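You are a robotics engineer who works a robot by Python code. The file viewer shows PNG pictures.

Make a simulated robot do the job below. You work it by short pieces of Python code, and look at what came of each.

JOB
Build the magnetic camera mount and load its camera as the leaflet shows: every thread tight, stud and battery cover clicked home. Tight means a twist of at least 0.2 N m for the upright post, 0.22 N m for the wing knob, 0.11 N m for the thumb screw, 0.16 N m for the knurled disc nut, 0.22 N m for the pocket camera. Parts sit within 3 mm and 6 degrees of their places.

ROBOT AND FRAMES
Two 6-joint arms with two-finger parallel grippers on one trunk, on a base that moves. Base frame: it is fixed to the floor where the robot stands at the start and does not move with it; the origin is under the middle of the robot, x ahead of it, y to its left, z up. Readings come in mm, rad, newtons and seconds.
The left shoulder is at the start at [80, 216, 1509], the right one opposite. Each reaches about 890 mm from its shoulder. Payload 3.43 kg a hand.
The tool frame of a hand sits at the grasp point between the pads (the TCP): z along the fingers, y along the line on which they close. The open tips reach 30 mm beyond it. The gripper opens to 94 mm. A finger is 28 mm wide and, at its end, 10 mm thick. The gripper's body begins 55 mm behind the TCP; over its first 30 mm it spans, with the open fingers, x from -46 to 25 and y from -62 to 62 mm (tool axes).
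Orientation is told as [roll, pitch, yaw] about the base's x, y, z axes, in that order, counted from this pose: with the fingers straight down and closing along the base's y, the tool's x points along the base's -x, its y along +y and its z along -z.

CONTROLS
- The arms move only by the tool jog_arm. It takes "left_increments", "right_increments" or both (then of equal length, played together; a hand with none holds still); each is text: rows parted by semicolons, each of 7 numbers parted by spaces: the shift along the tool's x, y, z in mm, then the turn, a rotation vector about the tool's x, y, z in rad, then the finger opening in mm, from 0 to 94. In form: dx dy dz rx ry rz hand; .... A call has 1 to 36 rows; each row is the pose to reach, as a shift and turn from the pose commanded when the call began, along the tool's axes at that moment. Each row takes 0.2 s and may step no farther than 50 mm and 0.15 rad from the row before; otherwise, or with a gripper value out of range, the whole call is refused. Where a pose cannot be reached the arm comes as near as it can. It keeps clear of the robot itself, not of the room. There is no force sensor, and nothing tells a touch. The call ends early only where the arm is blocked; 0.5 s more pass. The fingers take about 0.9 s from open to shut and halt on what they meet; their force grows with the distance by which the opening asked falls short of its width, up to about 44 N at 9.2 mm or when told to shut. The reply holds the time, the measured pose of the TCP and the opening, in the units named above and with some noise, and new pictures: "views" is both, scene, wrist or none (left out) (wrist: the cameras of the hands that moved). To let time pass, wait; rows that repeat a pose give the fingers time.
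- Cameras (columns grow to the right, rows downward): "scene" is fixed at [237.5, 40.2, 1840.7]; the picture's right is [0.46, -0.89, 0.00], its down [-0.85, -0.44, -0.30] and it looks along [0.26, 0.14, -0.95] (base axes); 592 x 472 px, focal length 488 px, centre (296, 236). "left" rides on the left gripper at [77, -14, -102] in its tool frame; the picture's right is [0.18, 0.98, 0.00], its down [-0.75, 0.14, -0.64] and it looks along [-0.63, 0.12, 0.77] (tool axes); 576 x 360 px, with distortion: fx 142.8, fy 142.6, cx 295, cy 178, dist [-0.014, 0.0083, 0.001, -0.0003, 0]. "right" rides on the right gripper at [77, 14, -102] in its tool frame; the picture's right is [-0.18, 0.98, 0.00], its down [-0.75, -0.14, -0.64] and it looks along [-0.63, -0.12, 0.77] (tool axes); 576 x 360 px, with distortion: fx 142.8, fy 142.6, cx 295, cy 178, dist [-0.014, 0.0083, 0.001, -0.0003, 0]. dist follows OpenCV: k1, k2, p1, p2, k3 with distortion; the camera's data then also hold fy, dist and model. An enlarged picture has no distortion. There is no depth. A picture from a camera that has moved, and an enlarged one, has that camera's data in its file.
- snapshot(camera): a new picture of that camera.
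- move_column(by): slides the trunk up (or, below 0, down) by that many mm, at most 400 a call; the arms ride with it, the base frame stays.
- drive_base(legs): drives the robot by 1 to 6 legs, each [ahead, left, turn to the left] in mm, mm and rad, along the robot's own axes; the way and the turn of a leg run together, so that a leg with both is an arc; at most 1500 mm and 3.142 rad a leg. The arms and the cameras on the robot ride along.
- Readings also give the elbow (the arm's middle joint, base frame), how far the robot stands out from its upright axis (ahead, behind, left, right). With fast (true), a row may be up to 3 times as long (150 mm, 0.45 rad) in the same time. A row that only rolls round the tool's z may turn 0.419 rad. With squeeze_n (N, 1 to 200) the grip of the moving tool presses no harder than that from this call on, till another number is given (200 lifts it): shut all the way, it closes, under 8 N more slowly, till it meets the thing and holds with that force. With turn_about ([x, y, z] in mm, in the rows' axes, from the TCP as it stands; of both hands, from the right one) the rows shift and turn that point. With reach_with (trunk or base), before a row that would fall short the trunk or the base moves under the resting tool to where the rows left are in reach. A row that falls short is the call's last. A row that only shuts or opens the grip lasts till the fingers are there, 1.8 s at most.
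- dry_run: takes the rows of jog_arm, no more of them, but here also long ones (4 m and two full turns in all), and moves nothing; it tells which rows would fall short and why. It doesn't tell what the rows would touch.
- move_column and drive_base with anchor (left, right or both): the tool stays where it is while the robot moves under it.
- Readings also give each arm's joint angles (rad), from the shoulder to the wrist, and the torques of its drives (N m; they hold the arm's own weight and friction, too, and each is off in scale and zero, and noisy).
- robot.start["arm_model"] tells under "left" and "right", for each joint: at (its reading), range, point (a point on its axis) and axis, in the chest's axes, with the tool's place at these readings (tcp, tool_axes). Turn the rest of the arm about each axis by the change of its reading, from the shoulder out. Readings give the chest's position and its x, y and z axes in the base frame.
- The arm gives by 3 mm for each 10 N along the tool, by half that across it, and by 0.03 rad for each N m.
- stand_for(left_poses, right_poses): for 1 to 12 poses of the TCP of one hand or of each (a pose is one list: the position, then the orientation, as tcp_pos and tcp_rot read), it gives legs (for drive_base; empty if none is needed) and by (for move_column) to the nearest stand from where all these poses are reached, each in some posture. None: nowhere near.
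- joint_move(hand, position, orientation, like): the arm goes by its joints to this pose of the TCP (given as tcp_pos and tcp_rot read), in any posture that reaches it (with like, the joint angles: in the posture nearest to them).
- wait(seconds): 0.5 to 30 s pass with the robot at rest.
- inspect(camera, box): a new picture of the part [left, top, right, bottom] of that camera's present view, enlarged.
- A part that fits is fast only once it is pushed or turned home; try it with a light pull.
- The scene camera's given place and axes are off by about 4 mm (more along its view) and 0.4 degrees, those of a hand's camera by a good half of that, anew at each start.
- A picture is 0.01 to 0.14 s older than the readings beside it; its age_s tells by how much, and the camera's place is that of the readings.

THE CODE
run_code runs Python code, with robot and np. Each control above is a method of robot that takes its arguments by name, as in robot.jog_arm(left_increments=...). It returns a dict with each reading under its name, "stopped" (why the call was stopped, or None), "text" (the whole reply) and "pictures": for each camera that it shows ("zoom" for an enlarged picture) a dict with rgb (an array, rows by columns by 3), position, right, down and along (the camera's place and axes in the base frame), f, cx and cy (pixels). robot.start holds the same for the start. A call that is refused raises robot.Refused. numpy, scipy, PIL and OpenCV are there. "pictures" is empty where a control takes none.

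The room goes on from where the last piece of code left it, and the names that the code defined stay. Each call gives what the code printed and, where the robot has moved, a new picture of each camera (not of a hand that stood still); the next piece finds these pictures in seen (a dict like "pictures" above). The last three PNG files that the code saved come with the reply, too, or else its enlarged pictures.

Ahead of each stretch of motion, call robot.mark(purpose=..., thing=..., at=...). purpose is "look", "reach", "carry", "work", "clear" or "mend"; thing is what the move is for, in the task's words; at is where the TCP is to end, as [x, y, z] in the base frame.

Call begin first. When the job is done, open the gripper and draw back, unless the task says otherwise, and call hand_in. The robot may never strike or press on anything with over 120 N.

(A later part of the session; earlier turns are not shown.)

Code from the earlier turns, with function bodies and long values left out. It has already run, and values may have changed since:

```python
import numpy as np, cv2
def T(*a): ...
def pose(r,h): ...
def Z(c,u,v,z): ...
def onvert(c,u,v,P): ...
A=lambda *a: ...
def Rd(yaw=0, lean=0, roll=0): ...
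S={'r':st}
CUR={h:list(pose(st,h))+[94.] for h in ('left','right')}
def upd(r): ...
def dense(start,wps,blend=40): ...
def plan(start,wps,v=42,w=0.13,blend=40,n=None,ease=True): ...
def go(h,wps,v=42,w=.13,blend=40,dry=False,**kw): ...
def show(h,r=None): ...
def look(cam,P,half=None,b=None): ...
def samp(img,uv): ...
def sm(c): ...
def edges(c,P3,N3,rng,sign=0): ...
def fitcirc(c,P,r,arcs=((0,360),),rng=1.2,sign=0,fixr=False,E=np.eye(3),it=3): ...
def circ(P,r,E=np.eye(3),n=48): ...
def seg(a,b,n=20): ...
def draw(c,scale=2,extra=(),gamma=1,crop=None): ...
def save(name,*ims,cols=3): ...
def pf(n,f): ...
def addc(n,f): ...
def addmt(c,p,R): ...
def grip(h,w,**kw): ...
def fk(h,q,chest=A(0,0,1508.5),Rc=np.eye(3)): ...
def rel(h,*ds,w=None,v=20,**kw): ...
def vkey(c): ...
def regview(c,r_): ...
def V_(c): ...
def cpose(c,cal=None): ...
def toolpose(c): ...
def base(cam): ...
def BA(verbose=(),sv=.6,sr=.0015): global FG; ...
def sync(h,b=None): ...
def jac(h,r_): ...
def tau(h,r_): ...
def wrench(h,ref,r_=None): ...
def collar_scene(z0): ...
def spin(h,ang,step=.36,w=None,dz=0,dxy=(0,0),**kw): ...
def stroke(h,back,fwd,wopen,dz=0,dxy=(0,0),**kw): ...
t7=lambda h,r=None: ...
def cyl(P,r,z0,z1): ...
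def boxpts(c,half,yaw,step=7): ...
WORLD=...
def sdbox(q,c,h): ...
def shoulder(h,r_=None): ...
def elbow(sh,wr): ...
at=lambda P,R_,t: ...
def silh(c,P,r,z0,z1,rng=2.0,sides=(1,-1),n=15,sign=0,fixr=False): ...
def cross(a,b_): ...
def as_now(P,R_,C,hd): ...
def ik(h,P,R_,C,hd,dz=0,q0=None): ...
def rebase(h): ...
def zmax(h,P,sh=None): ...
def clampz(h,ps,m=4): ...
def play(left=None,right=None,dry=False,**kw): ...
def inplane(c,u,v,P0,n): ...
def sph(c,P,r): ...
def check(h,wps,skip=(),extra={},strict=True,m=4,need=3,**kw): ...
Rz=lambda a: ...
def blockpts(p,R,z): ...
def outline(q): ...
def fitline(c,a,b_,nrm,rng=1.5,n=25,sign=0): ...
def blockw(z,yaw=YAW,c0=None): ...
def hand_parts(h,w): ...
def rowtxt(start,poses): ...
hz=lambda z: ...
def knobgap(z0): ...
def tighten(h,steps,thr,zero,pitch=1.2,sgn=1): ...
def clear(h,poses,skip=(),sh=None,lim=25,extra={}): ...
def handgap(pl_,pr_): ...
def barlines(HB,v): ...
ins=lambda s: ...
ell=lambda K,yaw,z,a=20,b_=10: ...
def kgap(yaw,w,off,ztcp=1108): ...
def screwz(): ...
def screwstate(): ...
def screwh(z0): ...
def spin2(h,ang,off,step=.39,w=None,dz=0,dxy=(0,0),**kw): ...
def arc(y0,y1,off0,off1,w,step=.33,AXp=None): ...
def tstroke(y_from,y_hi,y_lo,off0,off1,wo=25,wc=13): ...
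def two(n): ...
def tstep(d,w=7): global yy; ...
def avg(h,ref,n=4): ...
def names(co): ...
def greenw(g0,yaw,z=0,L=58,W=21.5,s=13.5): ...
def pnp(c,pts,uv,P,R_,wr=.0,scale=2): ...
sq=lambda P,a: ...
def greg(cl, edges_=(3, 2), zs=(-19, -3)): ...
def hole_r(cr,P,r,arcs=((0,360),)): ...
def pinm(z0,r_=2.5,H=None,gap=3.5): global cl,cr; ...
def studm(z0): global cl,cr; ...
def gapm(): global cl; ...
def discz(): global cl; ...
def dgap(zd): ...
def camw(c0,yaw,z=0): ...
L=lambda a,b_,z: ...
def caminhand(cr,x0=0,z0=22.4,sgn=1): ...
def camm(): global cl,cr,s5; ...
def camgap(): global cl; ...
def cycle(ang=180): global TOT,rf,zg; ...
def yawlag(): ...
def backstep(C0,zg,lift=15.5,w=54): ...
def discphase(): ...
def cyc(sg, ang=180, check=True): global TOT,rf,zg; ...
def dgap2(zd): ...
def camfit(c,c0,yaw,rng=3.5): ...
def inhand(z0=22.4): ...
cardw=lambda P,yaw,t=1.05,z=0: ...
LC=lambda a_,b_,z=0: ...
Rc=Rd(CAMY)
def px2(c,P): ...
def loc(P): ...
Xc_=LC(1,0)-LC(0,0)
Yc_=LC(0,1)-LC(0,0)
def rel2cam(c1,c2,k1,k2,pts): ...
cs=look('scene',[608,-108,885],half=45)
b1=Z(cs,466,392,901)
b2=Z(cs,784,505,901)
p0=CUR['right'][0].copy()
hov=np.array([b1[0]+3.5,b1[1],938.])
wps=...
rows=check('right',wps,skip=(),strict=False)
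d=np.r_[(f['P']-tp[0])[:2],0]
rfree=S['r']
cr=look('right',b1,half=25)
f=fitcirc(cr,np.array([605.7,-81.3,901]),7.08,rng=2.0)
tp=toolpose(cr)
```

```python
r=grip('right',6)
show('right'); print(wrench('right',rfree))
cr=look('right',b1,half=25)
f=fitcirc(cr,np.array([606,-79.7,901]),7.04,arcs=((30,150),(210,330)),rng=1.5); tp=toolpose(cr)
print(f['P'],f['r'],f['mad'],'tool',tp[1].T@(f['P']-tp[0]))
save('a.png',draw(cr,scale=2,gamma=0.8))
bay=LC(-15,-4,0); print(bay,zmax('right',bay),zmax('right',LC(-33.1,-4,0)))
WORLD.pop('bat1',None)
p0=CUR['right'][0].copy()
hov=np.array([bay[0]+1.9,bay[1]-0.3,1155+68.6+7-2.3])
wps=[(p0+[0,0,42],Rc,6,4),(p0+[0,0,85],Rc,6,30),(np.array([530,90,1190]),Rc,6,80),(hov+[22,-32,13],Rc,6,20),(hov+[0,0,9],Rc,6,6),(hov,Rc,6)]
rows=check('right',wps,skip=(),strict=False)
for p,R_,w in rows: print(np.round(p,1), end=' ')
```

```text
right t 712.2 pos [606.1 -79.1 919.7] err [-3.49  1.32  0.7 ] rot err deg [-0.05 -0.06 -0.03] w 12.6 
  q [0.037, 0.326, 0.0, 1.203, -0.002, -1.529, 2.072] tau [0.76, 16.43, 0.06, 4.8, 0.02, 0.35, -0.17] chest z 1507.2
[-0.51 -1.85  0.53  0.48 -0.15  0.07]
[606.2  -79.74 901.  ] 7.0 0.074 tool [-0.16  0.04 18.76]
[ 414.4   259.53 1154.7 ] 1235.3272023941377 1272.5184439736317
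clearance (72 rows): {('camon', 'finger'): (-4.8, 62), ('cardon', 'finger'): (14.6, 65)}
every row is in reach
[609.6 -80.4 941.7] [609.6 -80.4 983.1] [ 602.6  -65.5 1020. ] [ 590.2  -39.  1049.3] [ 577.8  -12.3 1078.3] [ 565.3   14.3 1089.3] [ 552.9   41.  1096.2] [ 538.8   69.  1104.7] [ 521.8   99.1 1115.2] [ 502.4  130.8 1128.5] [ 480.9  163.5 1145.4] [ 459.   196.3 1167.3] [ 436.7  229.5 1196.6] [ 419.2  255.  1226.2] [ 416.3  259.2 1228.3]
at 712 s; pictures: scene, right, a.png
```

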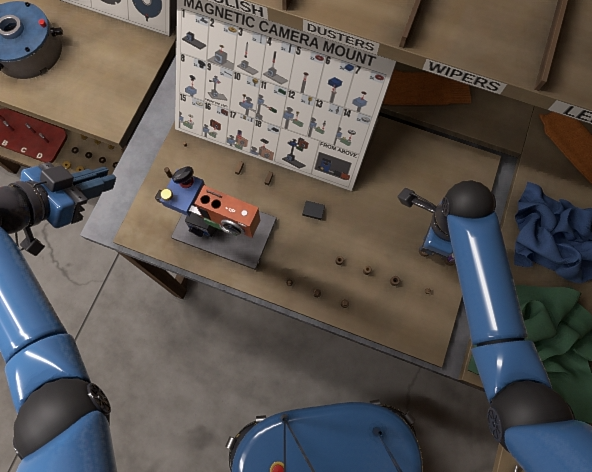

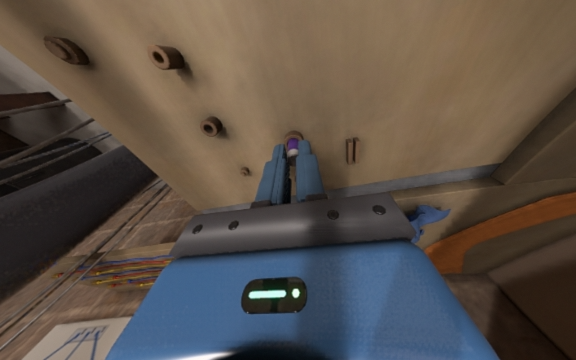

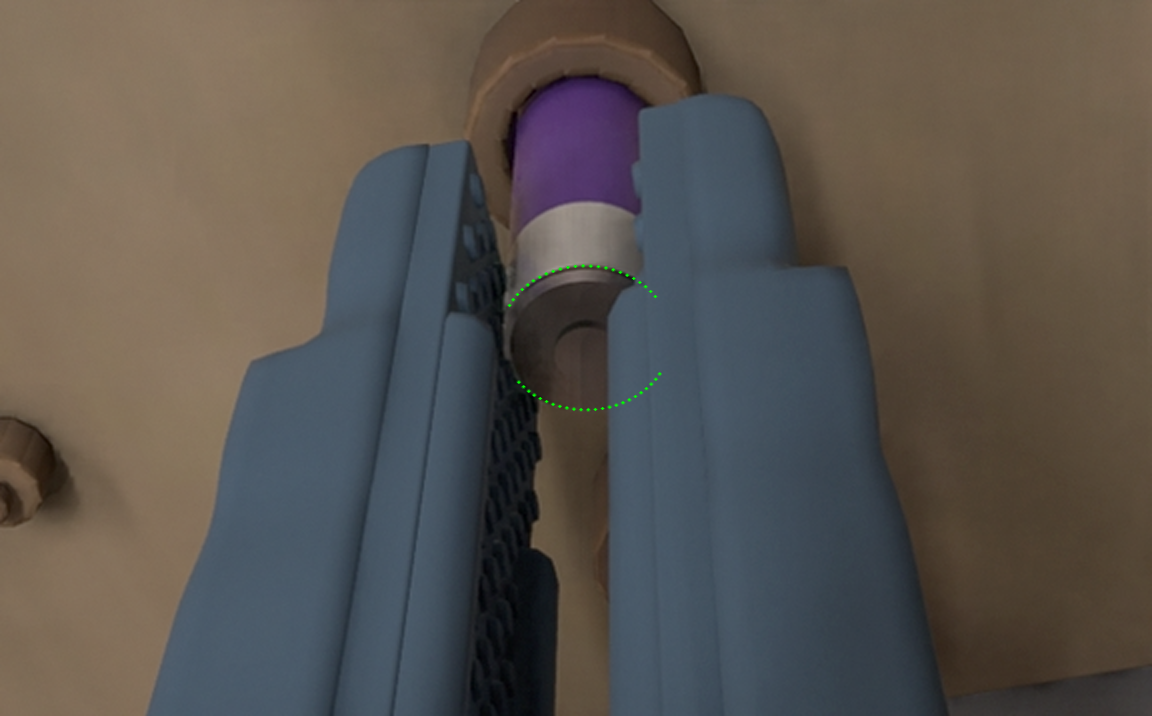

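```python
wps=[(p0+[0,0,42],Rc,6,4),(p0+[0,0,75],Rc,6,30),(np.array([565,150,1130]),Rc,6,80),(np.array([492,258,1243]),Rc,6,30),(hov+[14,3,12],Rc,6,8),(hov,Rc,6)]
rows=check('right',wps,skip=(),strict=False)
for p,R_,w in rows: print(np.round(p,1), round(zmax('right',p)), 'bottom local',np.round(loc(p+[-2,0.5,2-68.4]),1))
```

```text
clearance (75 rows): {}
every row is in reach
[609.6 -80.4 941.1] 1079 bottom local [ 337.7  163.8 -280. ]
[609.5 -80.1 981.3] 1079 bottom local [ 337.4  163.7 -239.8]
[ 604.4  -53.8 1009.7] 1085 bottom local [ 310.8  160.6 -211.4]
[ 597.8  -19.7 1029.9] 1094 bottom local [ 276.2  156.5 -191.2]
[ 591.2   14.5 1050. ] 1106 bottom local [ 241.7  152.4 -171.1]
[ 584.6   48.7 1070.2] 1120 bottom local [ 207.1  148.3 -150.9]
[ 578.    82.8 1090.3] 1138 bottom local [ 172.6  144.2 -130.8]
[ 570.   116.  1111.5] 1159 bottom local [ 138.9  138.7 -109.6]
[ 559.1  147.2 1134.4] 1182 bottom local [107.  130.2 -86.7]
[ 545.6  176.1 1158.9] 1204 bottom local [ 77.2 118.8 -62.2]
[ 529.6  202.3 1184.8] 1228 bottom local [ 49.8 104.8 -36.3]
[ 512.6  227.5 1211.1] 1255 bottom local [ 23.5  89.6 -10. ]
[ 492.1  251.4 1235.5] 1286 bottom local [-1.8 70.9 14.4]
[ 454.4  260.6 1241.4] 1268 bottom local [-13.8  34.   20.3]
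[ 425.4  261.2 1236. ] 1246 bottom local [-16.5   5.1  14.9]
[ 416.3  259.2 1228.3] 1236 bottom local [-15.2  -4.1   7.2]
at 712 s; pictures: scene
```

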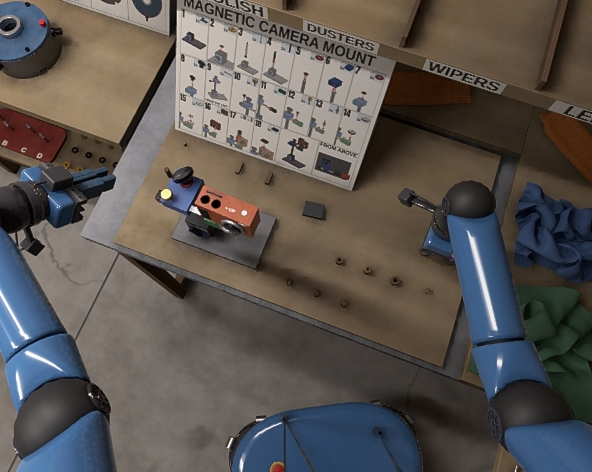

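```python
robot.mark(purpose='carry',thing='first battery',at=[414.5,259.5,1194])
rows2=[(p0+[0,0,7],Rc,6),(p0+[0,0,20],Rc,6),(p0+[0,0,40],Rc,6)]+list(rows[1:])
r=play(right=rows2)
show('right'); rfree=S['r']
cr2=look('right',LC(-24,-2,8),half=12); cl2=look('left',LC(-24,-4,18),half=18); cs2=look('scene',LC(-20,-4,10),half=40)
save('a.png',draw(cr2,scale=2,gamma=0.7)); save('b.png',draw(cl2,scale=2,gamma=0.6)); save('c.png',draw(cs2,scale=2,gamma=0.8))
```

```text
right t 716.3 pos [ 415.4  259.  1230.6] err [-0.9  -0.23  2.3 ] rot err deg [-0.05 -0.06 -0.03] w 12.6 
  q [-0.635, 0.983, 0.0, 1.021, -0.002, -2.005, 2.742] tau [1.3, 27.16, 0.38, 4.36, 0.06, 0.31, -0.23] chest z 1505.9
at 716 s; pictures: scene, right, a.png, b.png, c.png
```

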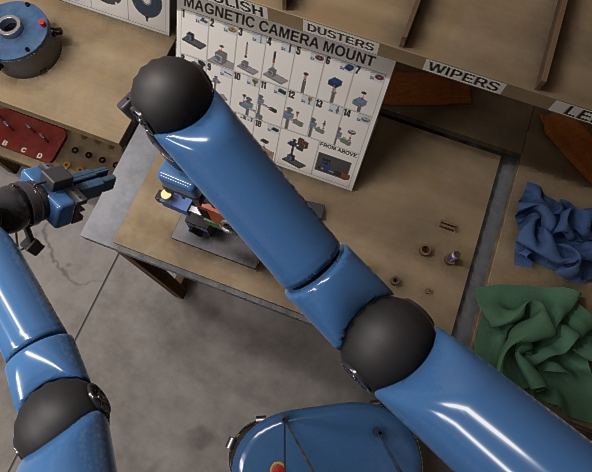

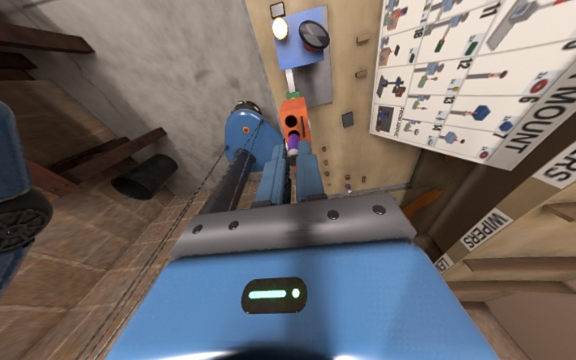

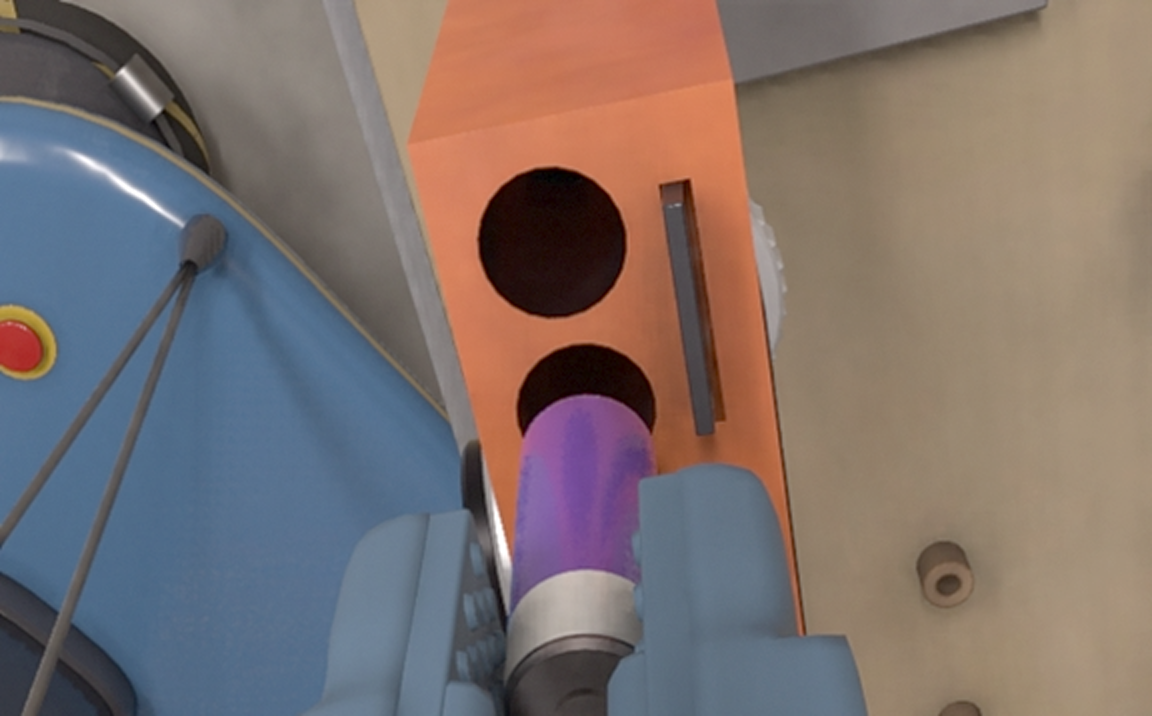

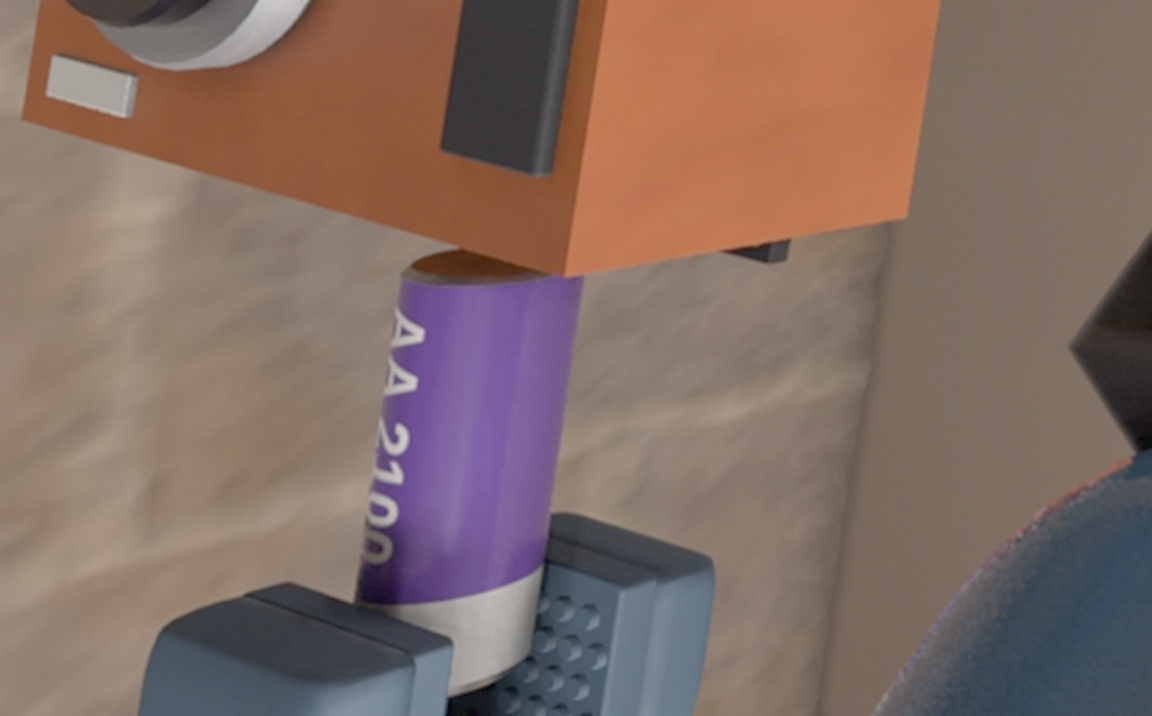

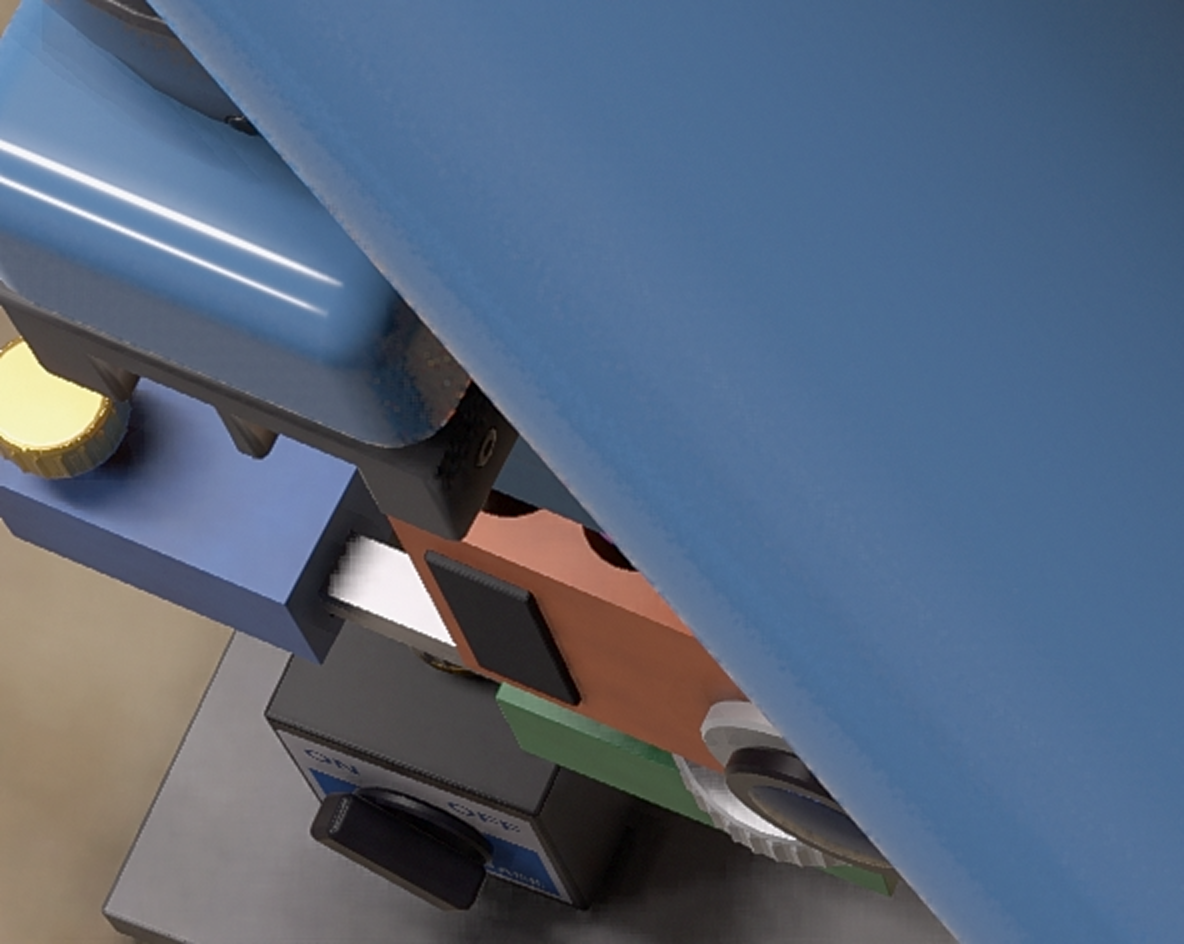

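```python
def batoff(cr2,cl2,k1,k2,bx,zb):
    A_=T((cr2,*k1[0]),(cl2,*k1[1])); B_=T((cr2,*k2[0]),(cl2,*k2[1]))
    print('corners',np.round(A_[0],2),np.round(B_[0],2),A_[1],B_[1])
    m=(A_[0]+B_[0])/2
    # mid corner as each camera sees it at that height
    mr=(Z(cr2,*k1[0],m[2])+Z(cr2,*k2[0],m[2]))/2
    g=m+(bx+45)*Xc_-4*Yc_
    fb=fitcirc(cr2,g+(mr-m),7.45,arcs=((15,170),),rng=1.2)
    print('bay rel',np.round([(fb['P']-mr)@Xc_-45,(fb['P']-mr)@Yc_],2),fb['r'],fb['mad'])
    fr=fitcirc(cr2,g+[0,0,zb]+(mr-m),7.0,arcs=((30,160),),rng=1.6,fixr=True)
    print('right',fr['P'],fr['mad'])
    return m,mr,g,fb,fr
m,mr,g,fb,fr=batoff(cr2,cl2,((408,145),(564,277)),((734,79),(906,217)),-15,7)
for zb in (6,7,8):
    fl=fitcirc(cl2,g+[0,0,zb],7.0,arcs=((100,280),),rng=3,fixr=True); print(zb,fl['P'],fl['mad'])
save('a.png',draw(cr2,scale=2,gamma=0.7)); save('b.png',draw(cl2,scale=2,gamma=0.6))
```

```text
corners [ 400.86  288.18 1155.12] [ 432.9   290.54 1155.32] [0.7, 0.7] [0.65, 0.65]
bay rel [-15.03  -4.1 ] 7.49 0.019
right [ 415.48  257.62 1162.22] 0.019
6 [ 412.7   261.25 1161.22] 0.2
7 [ 412.56  260.07 1162.22] 0.196
8 [ 414.3   257.31 1163.22] 0.267
at 716 s; pictures: a.png, b.png
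```

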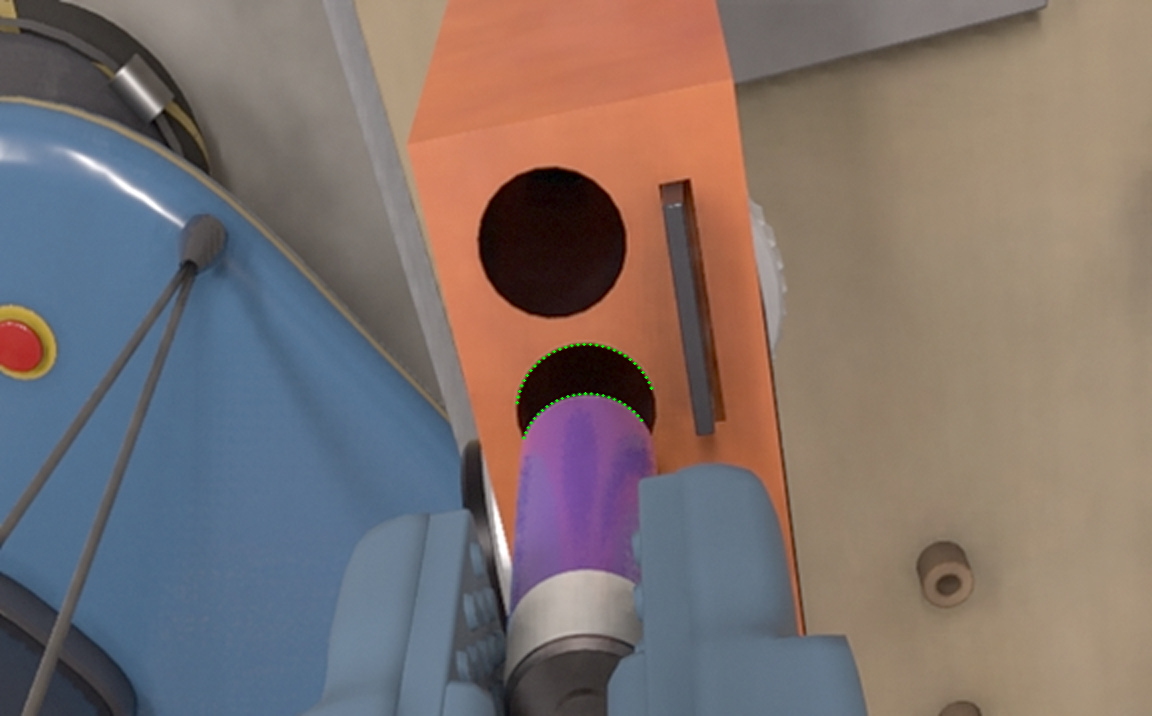

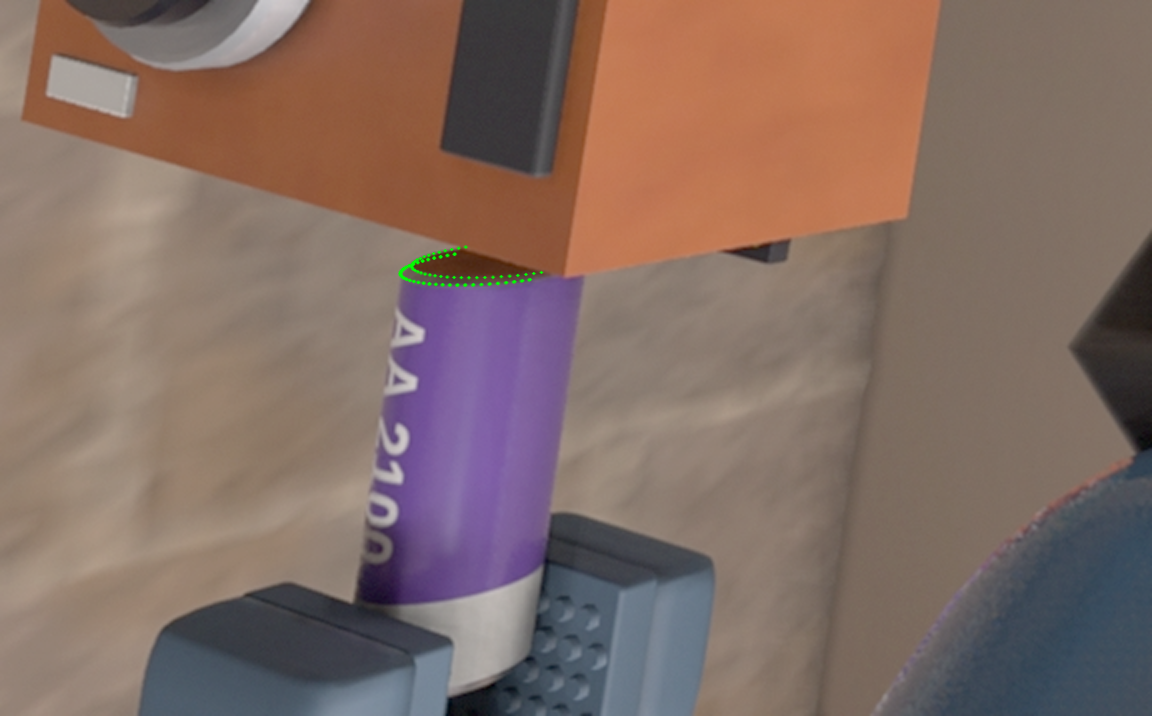

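```python
def rayoff(c,k1uv,k2uv,A_,B_):
    o=np.zeros(3)
    for uv,Q in ((k1uv,A_),(k2uv,B_)):
        C_=cpose(c)[0]; d=Z(c,*uv,Q[2])-C_; d/=np.linalg.norm(d)
        o+=(C_+d*((Q-C_)@d)-Q)/2
    return o
def tri(rays):
    M_=np.zeros((3,3)); v_=np.zeros(3)
    for C_,Q in rays:
        d=(Q-C_)/np.linalg.norm(Q-C_); Pm=np.eye(3)-np.outer(d,d); M_+=Pm; v_+=Pm@C_
    X=np.linalg.solve(M_,v_)
    return X,[round(float(np.linalg.norm(np.cross(X-C_,(Q-C_)/np.linalg.norm(Q-C_)))),2) for C_,Q in rays]
def bat2cam(cr2,cl2,k1,k2,Pr,Pl):
    A_=T((cr2,*k1[0]),(cl2,*k1[1]))[0]; B_=T((cr2,*k2[0]),(cl2,*k2[1]))[0]; m=(A_+B_)/2
    o_r=rayoff(cr2,k1[0],k2[0],A_,B_); o_l=rayoff(cl2,k1[1],k2[1],A_,B_)
    X,res=tri([(cpose(cr2)[0]-o_r,Pr-o_r),(cpose(cl2)[0]-o_l,Pl-o_l)])
    d=X-m; q=np.array([d@Xc_-45,d@Yc_,d[2]]); print('bottom centre local',np.round(q,2),res); return q
print(cpose(cr2)[0])
fl=fitcirc(cl2,g+[0,-1,8],7.0,arcs=((100,230),),rng=1.2,fixr=True); print(fl['P'],fl['mad'])
q=bat2cam(cr2,cl2,((408,145),(564,277)),((734,79),(906,217)),fr['P'],fl['P'])
for z0,z1 in ((10,18),(18,26),(26,33)):
    s_=silh(cl2,g+[0,-1,0],7.0,1155+z0+1,1155+z1,rng=2.0)
    print({k:(np.round(v,2) if k in('P','r','mad') else None) for k,v in s_.items()} if isinstance(s_,dict) else s_)
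```

```text
[ 425.13  334.83 1329.66]
[ 414.37  257.35 1163.22] 0.057
Traceback (most recent call last):
  File "code245", line 20, in <module>
    q=bat2cam(cr2,cl2,((408,145),(564,277)),((734,79),(906,217)),fr['P'],fl['P'])
  File "code245", line 14, in bat2cam
    A_=T((cr2,*k1[0]),(cl2,*k1[1]))[0]; B_=T((cr2,*k2[0]),(cl2,*k2[1]))[0]; m=(A_+B_)/2
       ~^^^^^^^^^^^^^^^^^^^^^^^^^^^
  File "code7", line 26, in T
    def T(*a): return tri([(c,u/2,v/2) for c,u,v in a])
                      ~~~^^^^^^^^^^^^^^^^^^^^^^^^^^^^^^
  File "code245", line 9, in tri
    for C_,Q in rays:
        ^^^^
ValueError: too many values to unpack (expected 2)
at 716 s; pictures: none, as the robot has not moved
```

```python
tri2=tri
def tri(obs):
    rays=[]
    for c,u,v in obs:
        C_=cpose(c)[0]
        Q=Z(c,2*u,2*v,C_[2]-100)
        rays.append((C_,Q))
    return tri2(rays)
def bat2cam(cr2,cl2,k1,k2,Pr,Pl):
    A_=T((cr2,*k1[0]),(cl2,*k1[1]))[0]; B_=T((cr2,*k2[0]),(cl2,*k2[1]))[0]; m=(A_+B_)/2
    o_r=rayoff(cr2,k1[0],k2[0],A_,B_); o_l=rayoff(cl2,k1[1],k2[1],A_,B_)
    X,res=tri2([(cpose(cr2)[0]-o_r,Pr-o_r),(cpose(cl2)[0]-o_l,Pl-o_l)])
    d=X-m; q=np.array([d@Xc_-45,d@Yc_,d[2]]); print('bottom centre local',np.round(q,2),res); return q
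print(T((cr2,408,145),(cl2,564,277)))
q=bat2cam(cr2,cl2,((408,145),(564,277)),((734,79),(906,217)),fr['P'],fl['P'])
for z0,z1 in ((10,18),(18,26),(26,33)):
    s_=silh(cl2,g+[0,-1,0],7.0,1155+z0+1,1155+z1,rng=2.0)
    print({k:(np.round(v,2) if k!='ob' else None) for k,v in s_.items()} if isinstance(s_,dict) else s_)
```

```text
(array([ 400.86,  288.18, 1155.12]), [0.7, 0.7])
bottom centre local [-13.49  -4.23   7.91] [0.0, 0.0]
{'n': array([0.84, 0.55]), 'd': np.float64(487.83), 'off': np.float64(-0.84), 'r': np.float64(6.9)}
{'n': array([0.84, 0.55]), 'd': np.float64(487.88), 'off': np.float64(-0.78), 'r': np.float64(6.86)}
{'n': array([0.84, 0.55]), 'd': np.float64(488.44), 'off': np.float64(-0.23), 'r': np.float64(6.38)}
at 716 s; pictures: none, as the robot has not moved
```

```python
d=-1.5*Xc_+0.13*Yc_
r=rel('right',d+[0,0,-5.5],v=3)
show('right'); rfree=S['r']
cr2=look('right',LC(-24,-2,8),half=12); cl2=look('left',LC(-24,-4,18),half=18)
save('a.png',draw(cr2,scale=2,gamma=0.7)); save('b.png',draw(cl2,scale=2,gamma=0.6))
```

```text
right t 717.2 pos [ 415.6  260.2 1225.4] err [-0.72 -0.54  2.6 ] rot err deg [-0.17 -0.07 -0.03] w 12.6 
  q [-0.635, 0.981, 0.0, 1.004, -0.002, -1.988, 2.74] tau [0.78, 26.88, 0.17, 4.97, -0.03, 0.39, -0.15] chest z 1506.2
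at 717 s; pictures: scene, right, a.png, b.png
```

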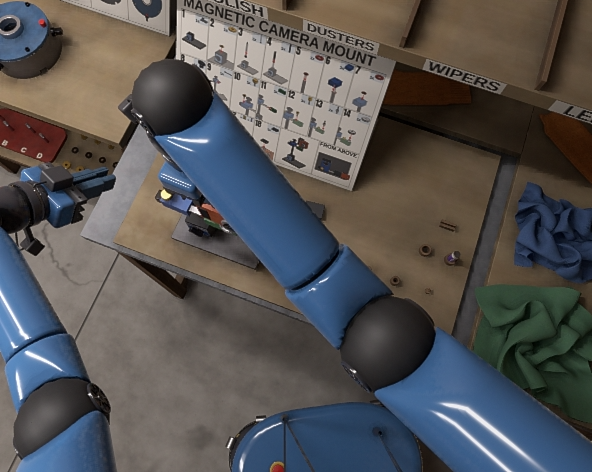

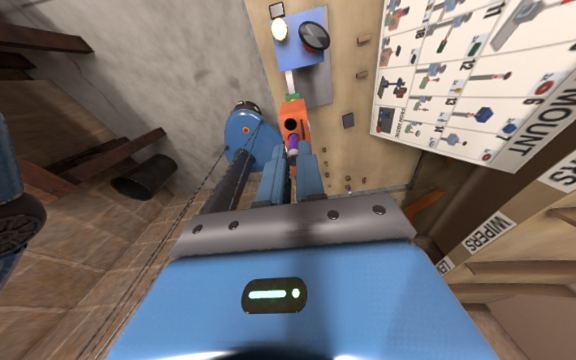

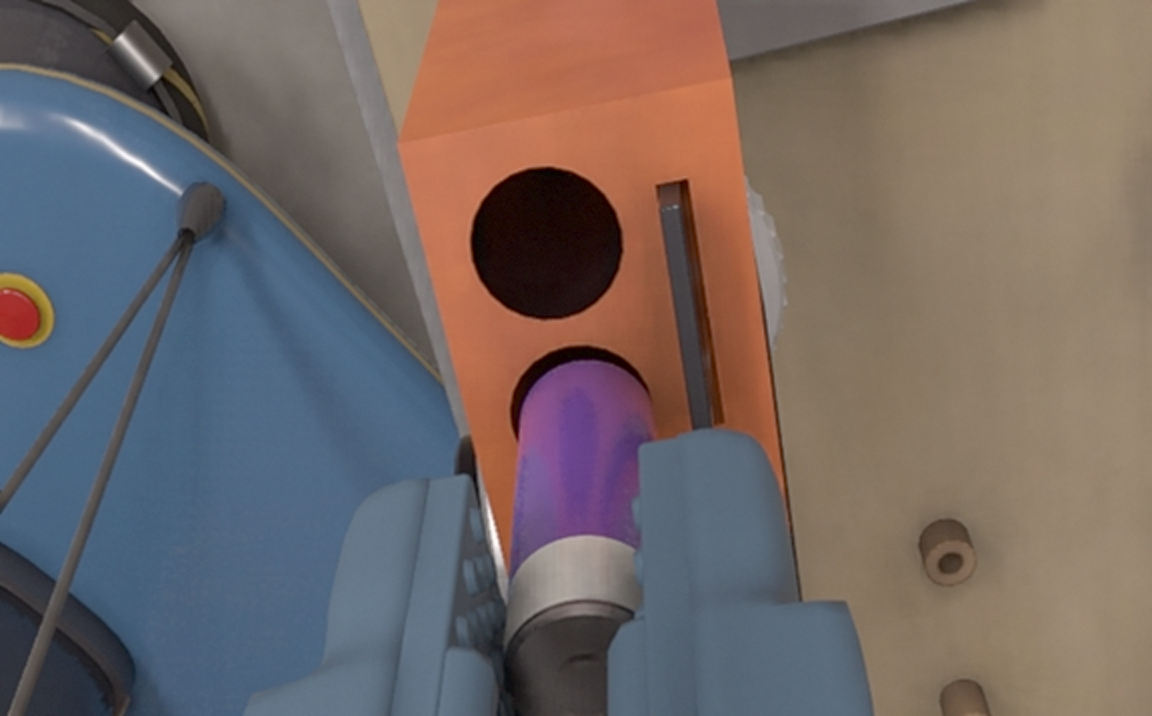

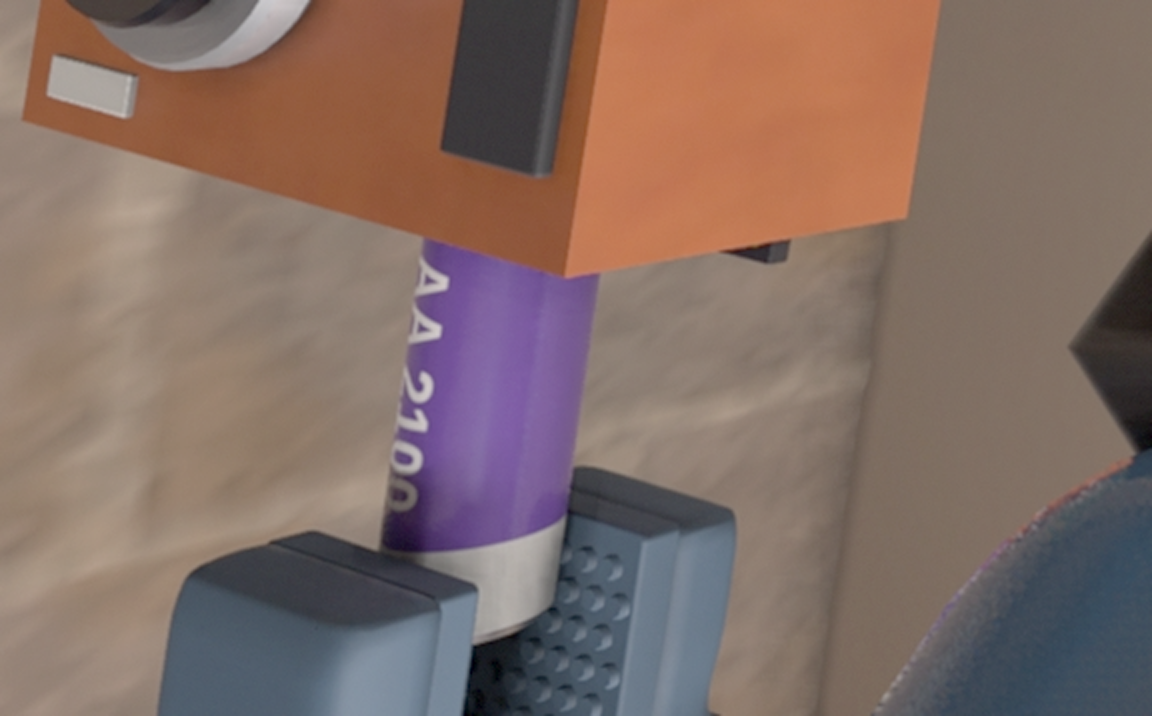

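```python
k1=((398,143),(565,277)); k2=((731,77),(906,217))
m,mr,g,fb,fr=batoff(cr2,cl2,k1,k2,-15,2.7)
d=fr['P']-fb['P']; print('right view offset',round(d@Xc_,2),round(d@Yc_,2),round(d[2],2))
A_=T((cr2,*k1[0]),(cl2,*k1[1]))[0]; B_=T((cr2,*k2[0]),(cl2,*k2[1]))[0]; o_l=rayoff(cl2,k1[1],k2[1],A_,B_)
s_=silh(cl2,g+o_l,7.0,1155+10,1155+22,rng=2.0); print(s_['n'],s_['off'],s_['r'], 'n local',s_['n']@Xc_[:2],s_['n']@Yc_[:2])
```

```text
corners [ 400.33  288.14 1155.33] [ 432.27  290.48 1155.51] [0.49, 0.49] [0.41, 0.41]
bay rel [-14.86  -4.03] 7.5 0.021
right [ 415.57  259.38 1158.12] 0.022
right view offset -0.1 0.7 2.7
[0.84 0.55] 0.42 6.93 n local -0.48648103019952194 0.8736911395086785
at 717 s; pictures: none, as the robot has not moved
```

```python
robot.mark(purpose='work',thing='first battery',at=[414.8,260,1194])
d=-0.65*Yc_
r=rel('right',d+[0,0,-1],d+[0,0,-7],v=2)
show('right'); print(wrench('right',rfree))
cr2=look('right',LC(-24,-2,8),half=12); cl2=look('left',LC(-24,-4,18),half=18)
save('a.png',draw(cr2,scale=2,gamma=0.7)); save('b.png',draw(cl2,scale=2,gamma=0.6))
```

```text
right t 718.4 pos [ 413.6  261.3 1218.7] err [-2.07  0.61  2.9 ] rot err deg [-0.05 -0.12 -0.03] w 12.6 
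  q [-0.637, 0.972, 0.0, 0.998, -0.002, -1.972, 2.744] tau [0.67, 26.39, 0.32, 4.7, -0.02, 0.34, -0.14] chest z 1506.2
[-0.2   0.01 -0.7  -0.04 -0.01 -0.01]
at 718 s; pictures: scene, right, a.png, b.png
```

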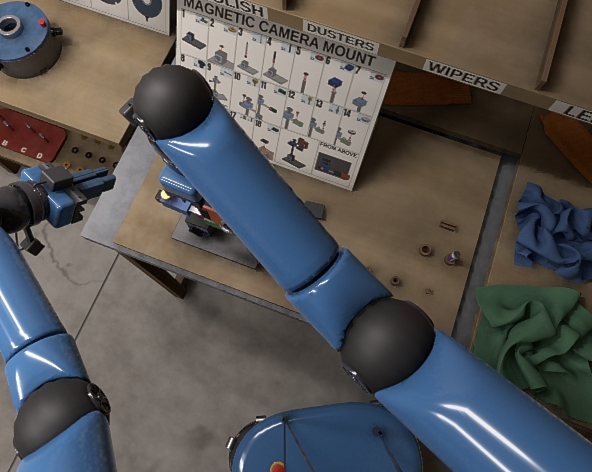

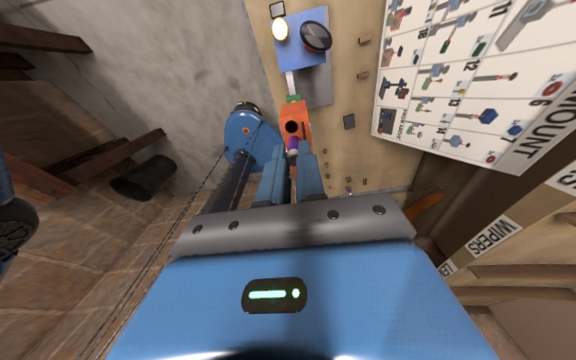

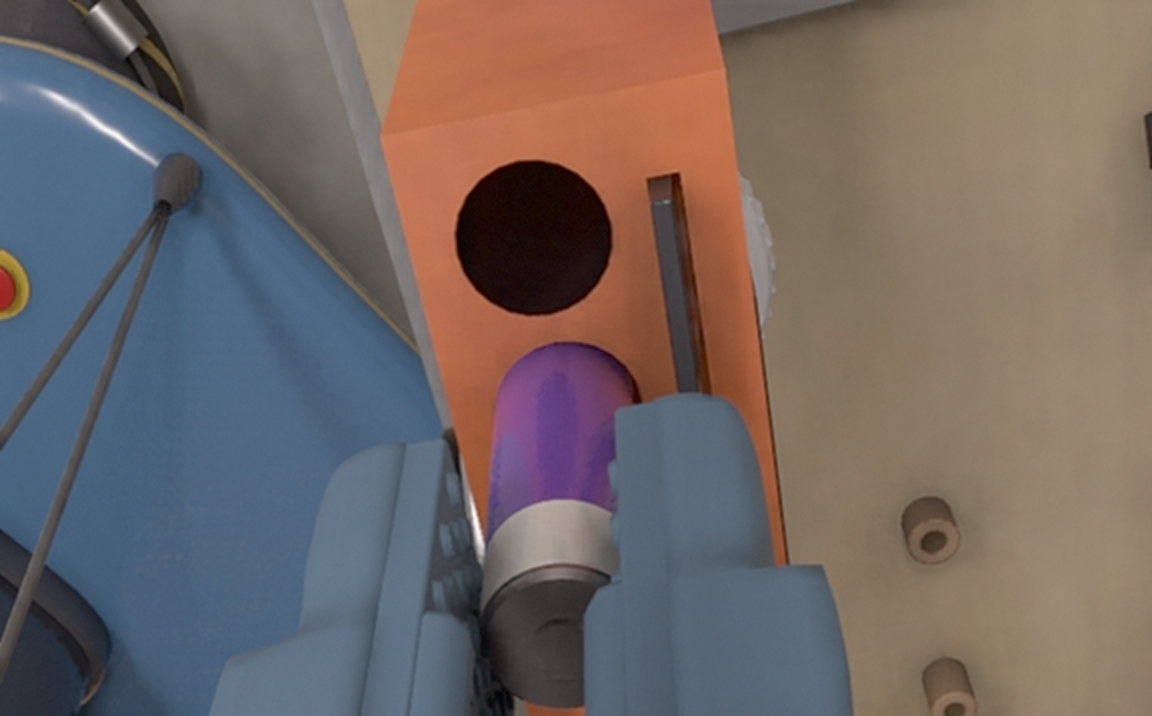

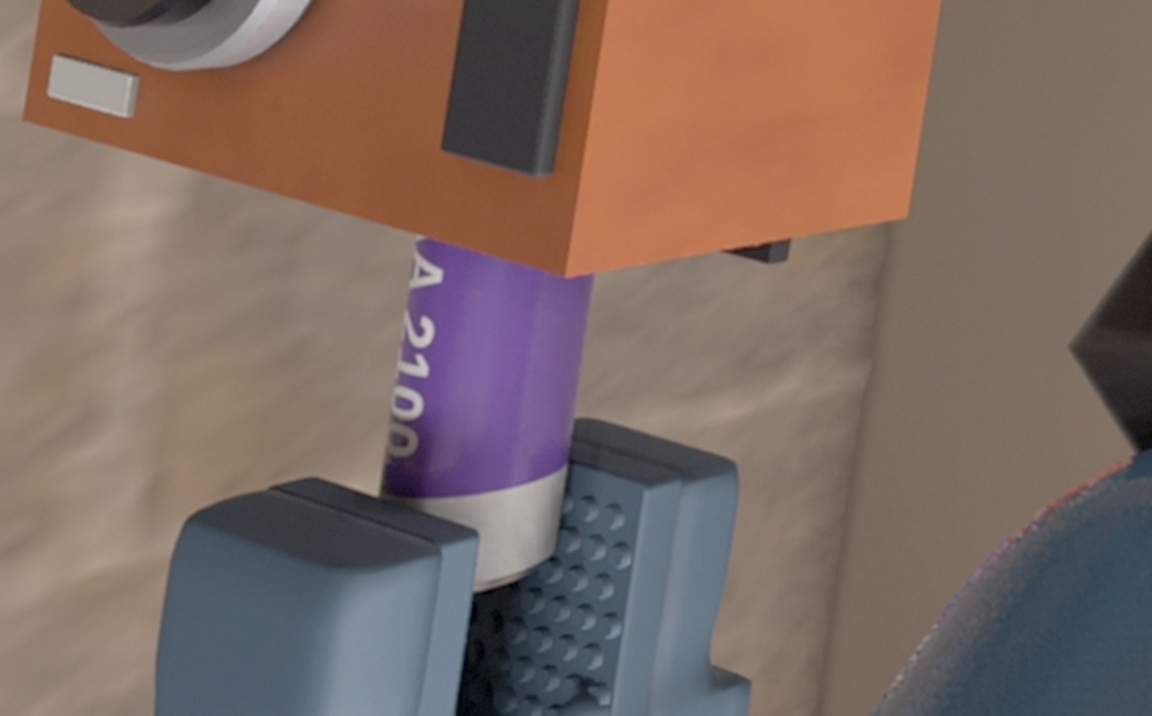

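```python
d=0.25*Yc_+0.2*Xc_
r=rel('right',d+[0,0,-2],d+[0,0,-14],v=5)
show('right'); w_=wrench('right',rfree); print(w_)
if abs(w_[2])<6:
    dz=(1155.2+8+30.5)-pose(S['r'],'right')[0][2]; print(dz)
    r=rel('right',[0,0,dz],v=4)
    show('right'); print(wrench('right',rfree))
cr2=look('right',LC(-24,-2,8),half=12); cl2=look('left',LC(-24,-4,18),half=18)
save('a.png',draw(cr2,scale=2,gamma=0.7)); save('b.png',draw(cl2,scale=2,gamma=0.6))
```

```text
right t 719.6 pos [ 414.9  260.2 1203.7] err [-1.03 -0.31  1.9 ] rot err deg [-0.05 -0.06 -0.03] w 12.6 
  q [-0.635, 0.956, 0.0, 0.986, -0.002, -1.943, 2.742] tau [0.74, 26.9, 0.22, 4.44, 0.03, 0.39, -0.18] chest z 1506.2
[ 0.85  2.58 -0.58 -0.51  0.22  0.03]
-10.0
right t 720.6 pos [ 415.2  261.2 1194.7] err [-0.73  0.69  2.9 ] rot err deg [-0.05 -0.06 -0.03] w 12.6 
  q [-0.637, 0.951, 0.0, 0.967, -0.002, -1.92, 2.742] tau [0.3, 25.44, 0.0, 4.81, 0.0, 0.4, -0.16] chest z 1506.2
[-1.58 -2.38 -1.64  0.51 -0.3   0.01]
at 721 s; pictures: scene, right, a.png, b.png
```

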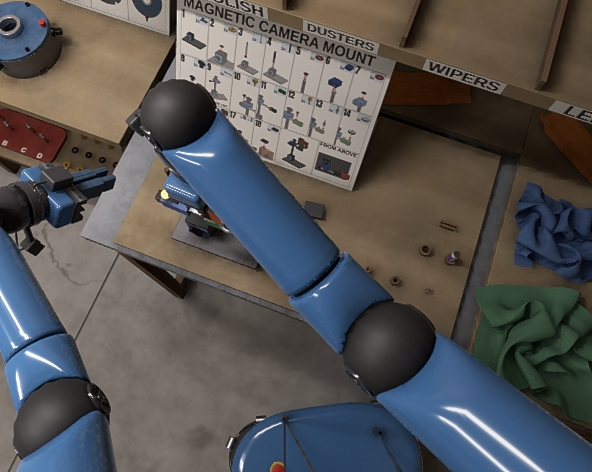

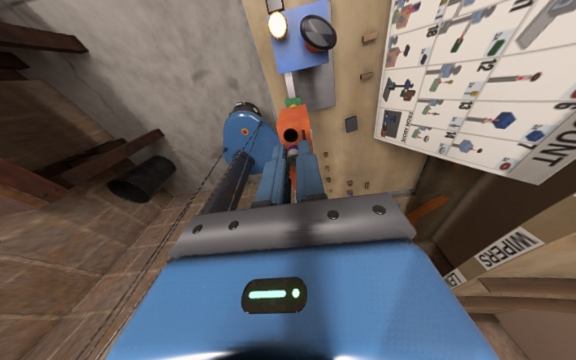

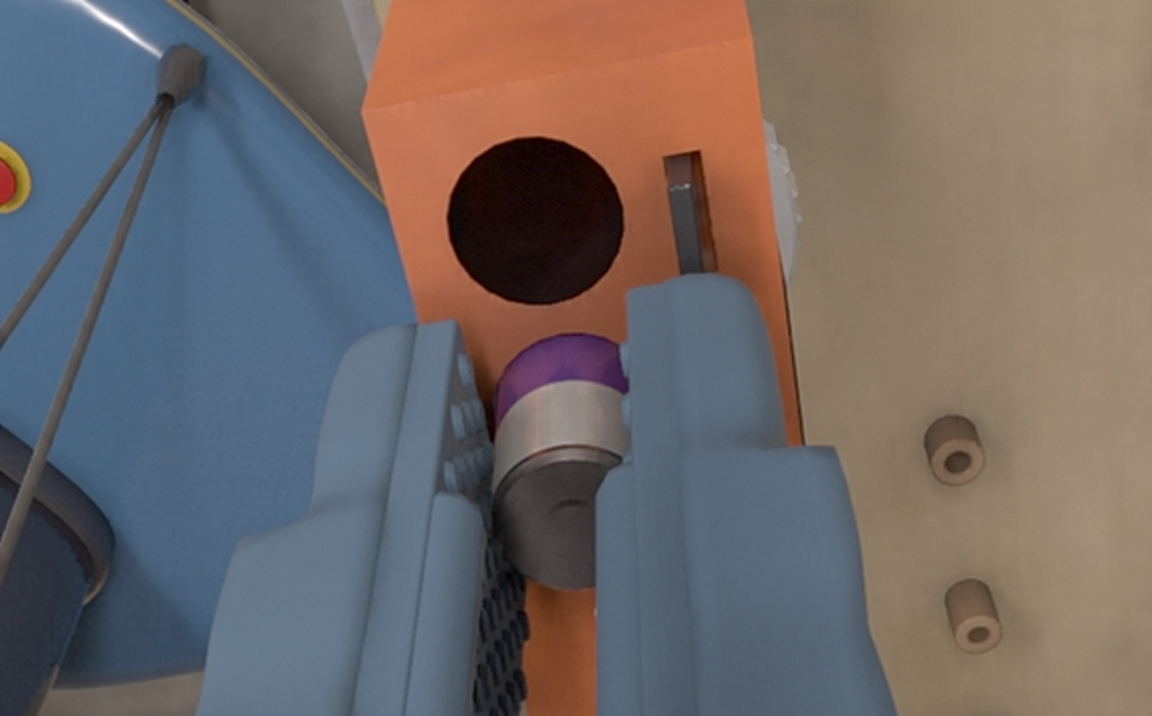

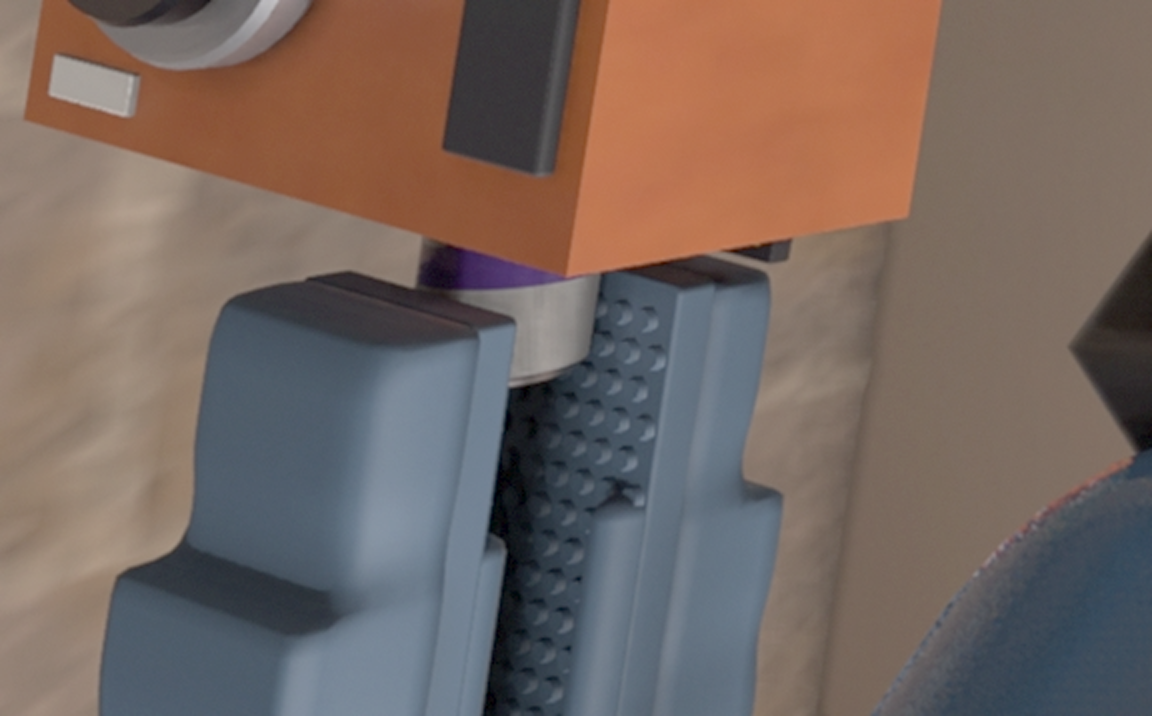

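```python
robot.mark(purpose='clear',thing='first battery',at=[415,261,1194])
r=grip('right',24)
show('right')
cr2=look('right',LC(-24,-2,8),half=12); cl2=look('left',LC(-24,-4,18),half=18)
save('a.png',draw(cr2,scale=2,gamma=0.7)); save('b.png',draw(cl2,scale=2,gamma=0.6))
```

```text
right t 721.3 pos [ 412.   260.5 1193.6] err [-3.93 -0.01  1.8 ] rot err deg [-0.05 -0.06 -0.03] w 23.4 
  q [-0.637, 0.949, 0.0, 0.969, -0.002, -1.92, 2.744] tau [0.52, 26.34, 0.5, 4.7, -0.03, 0.28, -0.19] chest z 1506.2
at 721 s; pictures: scene, right, a.png, b.png
```

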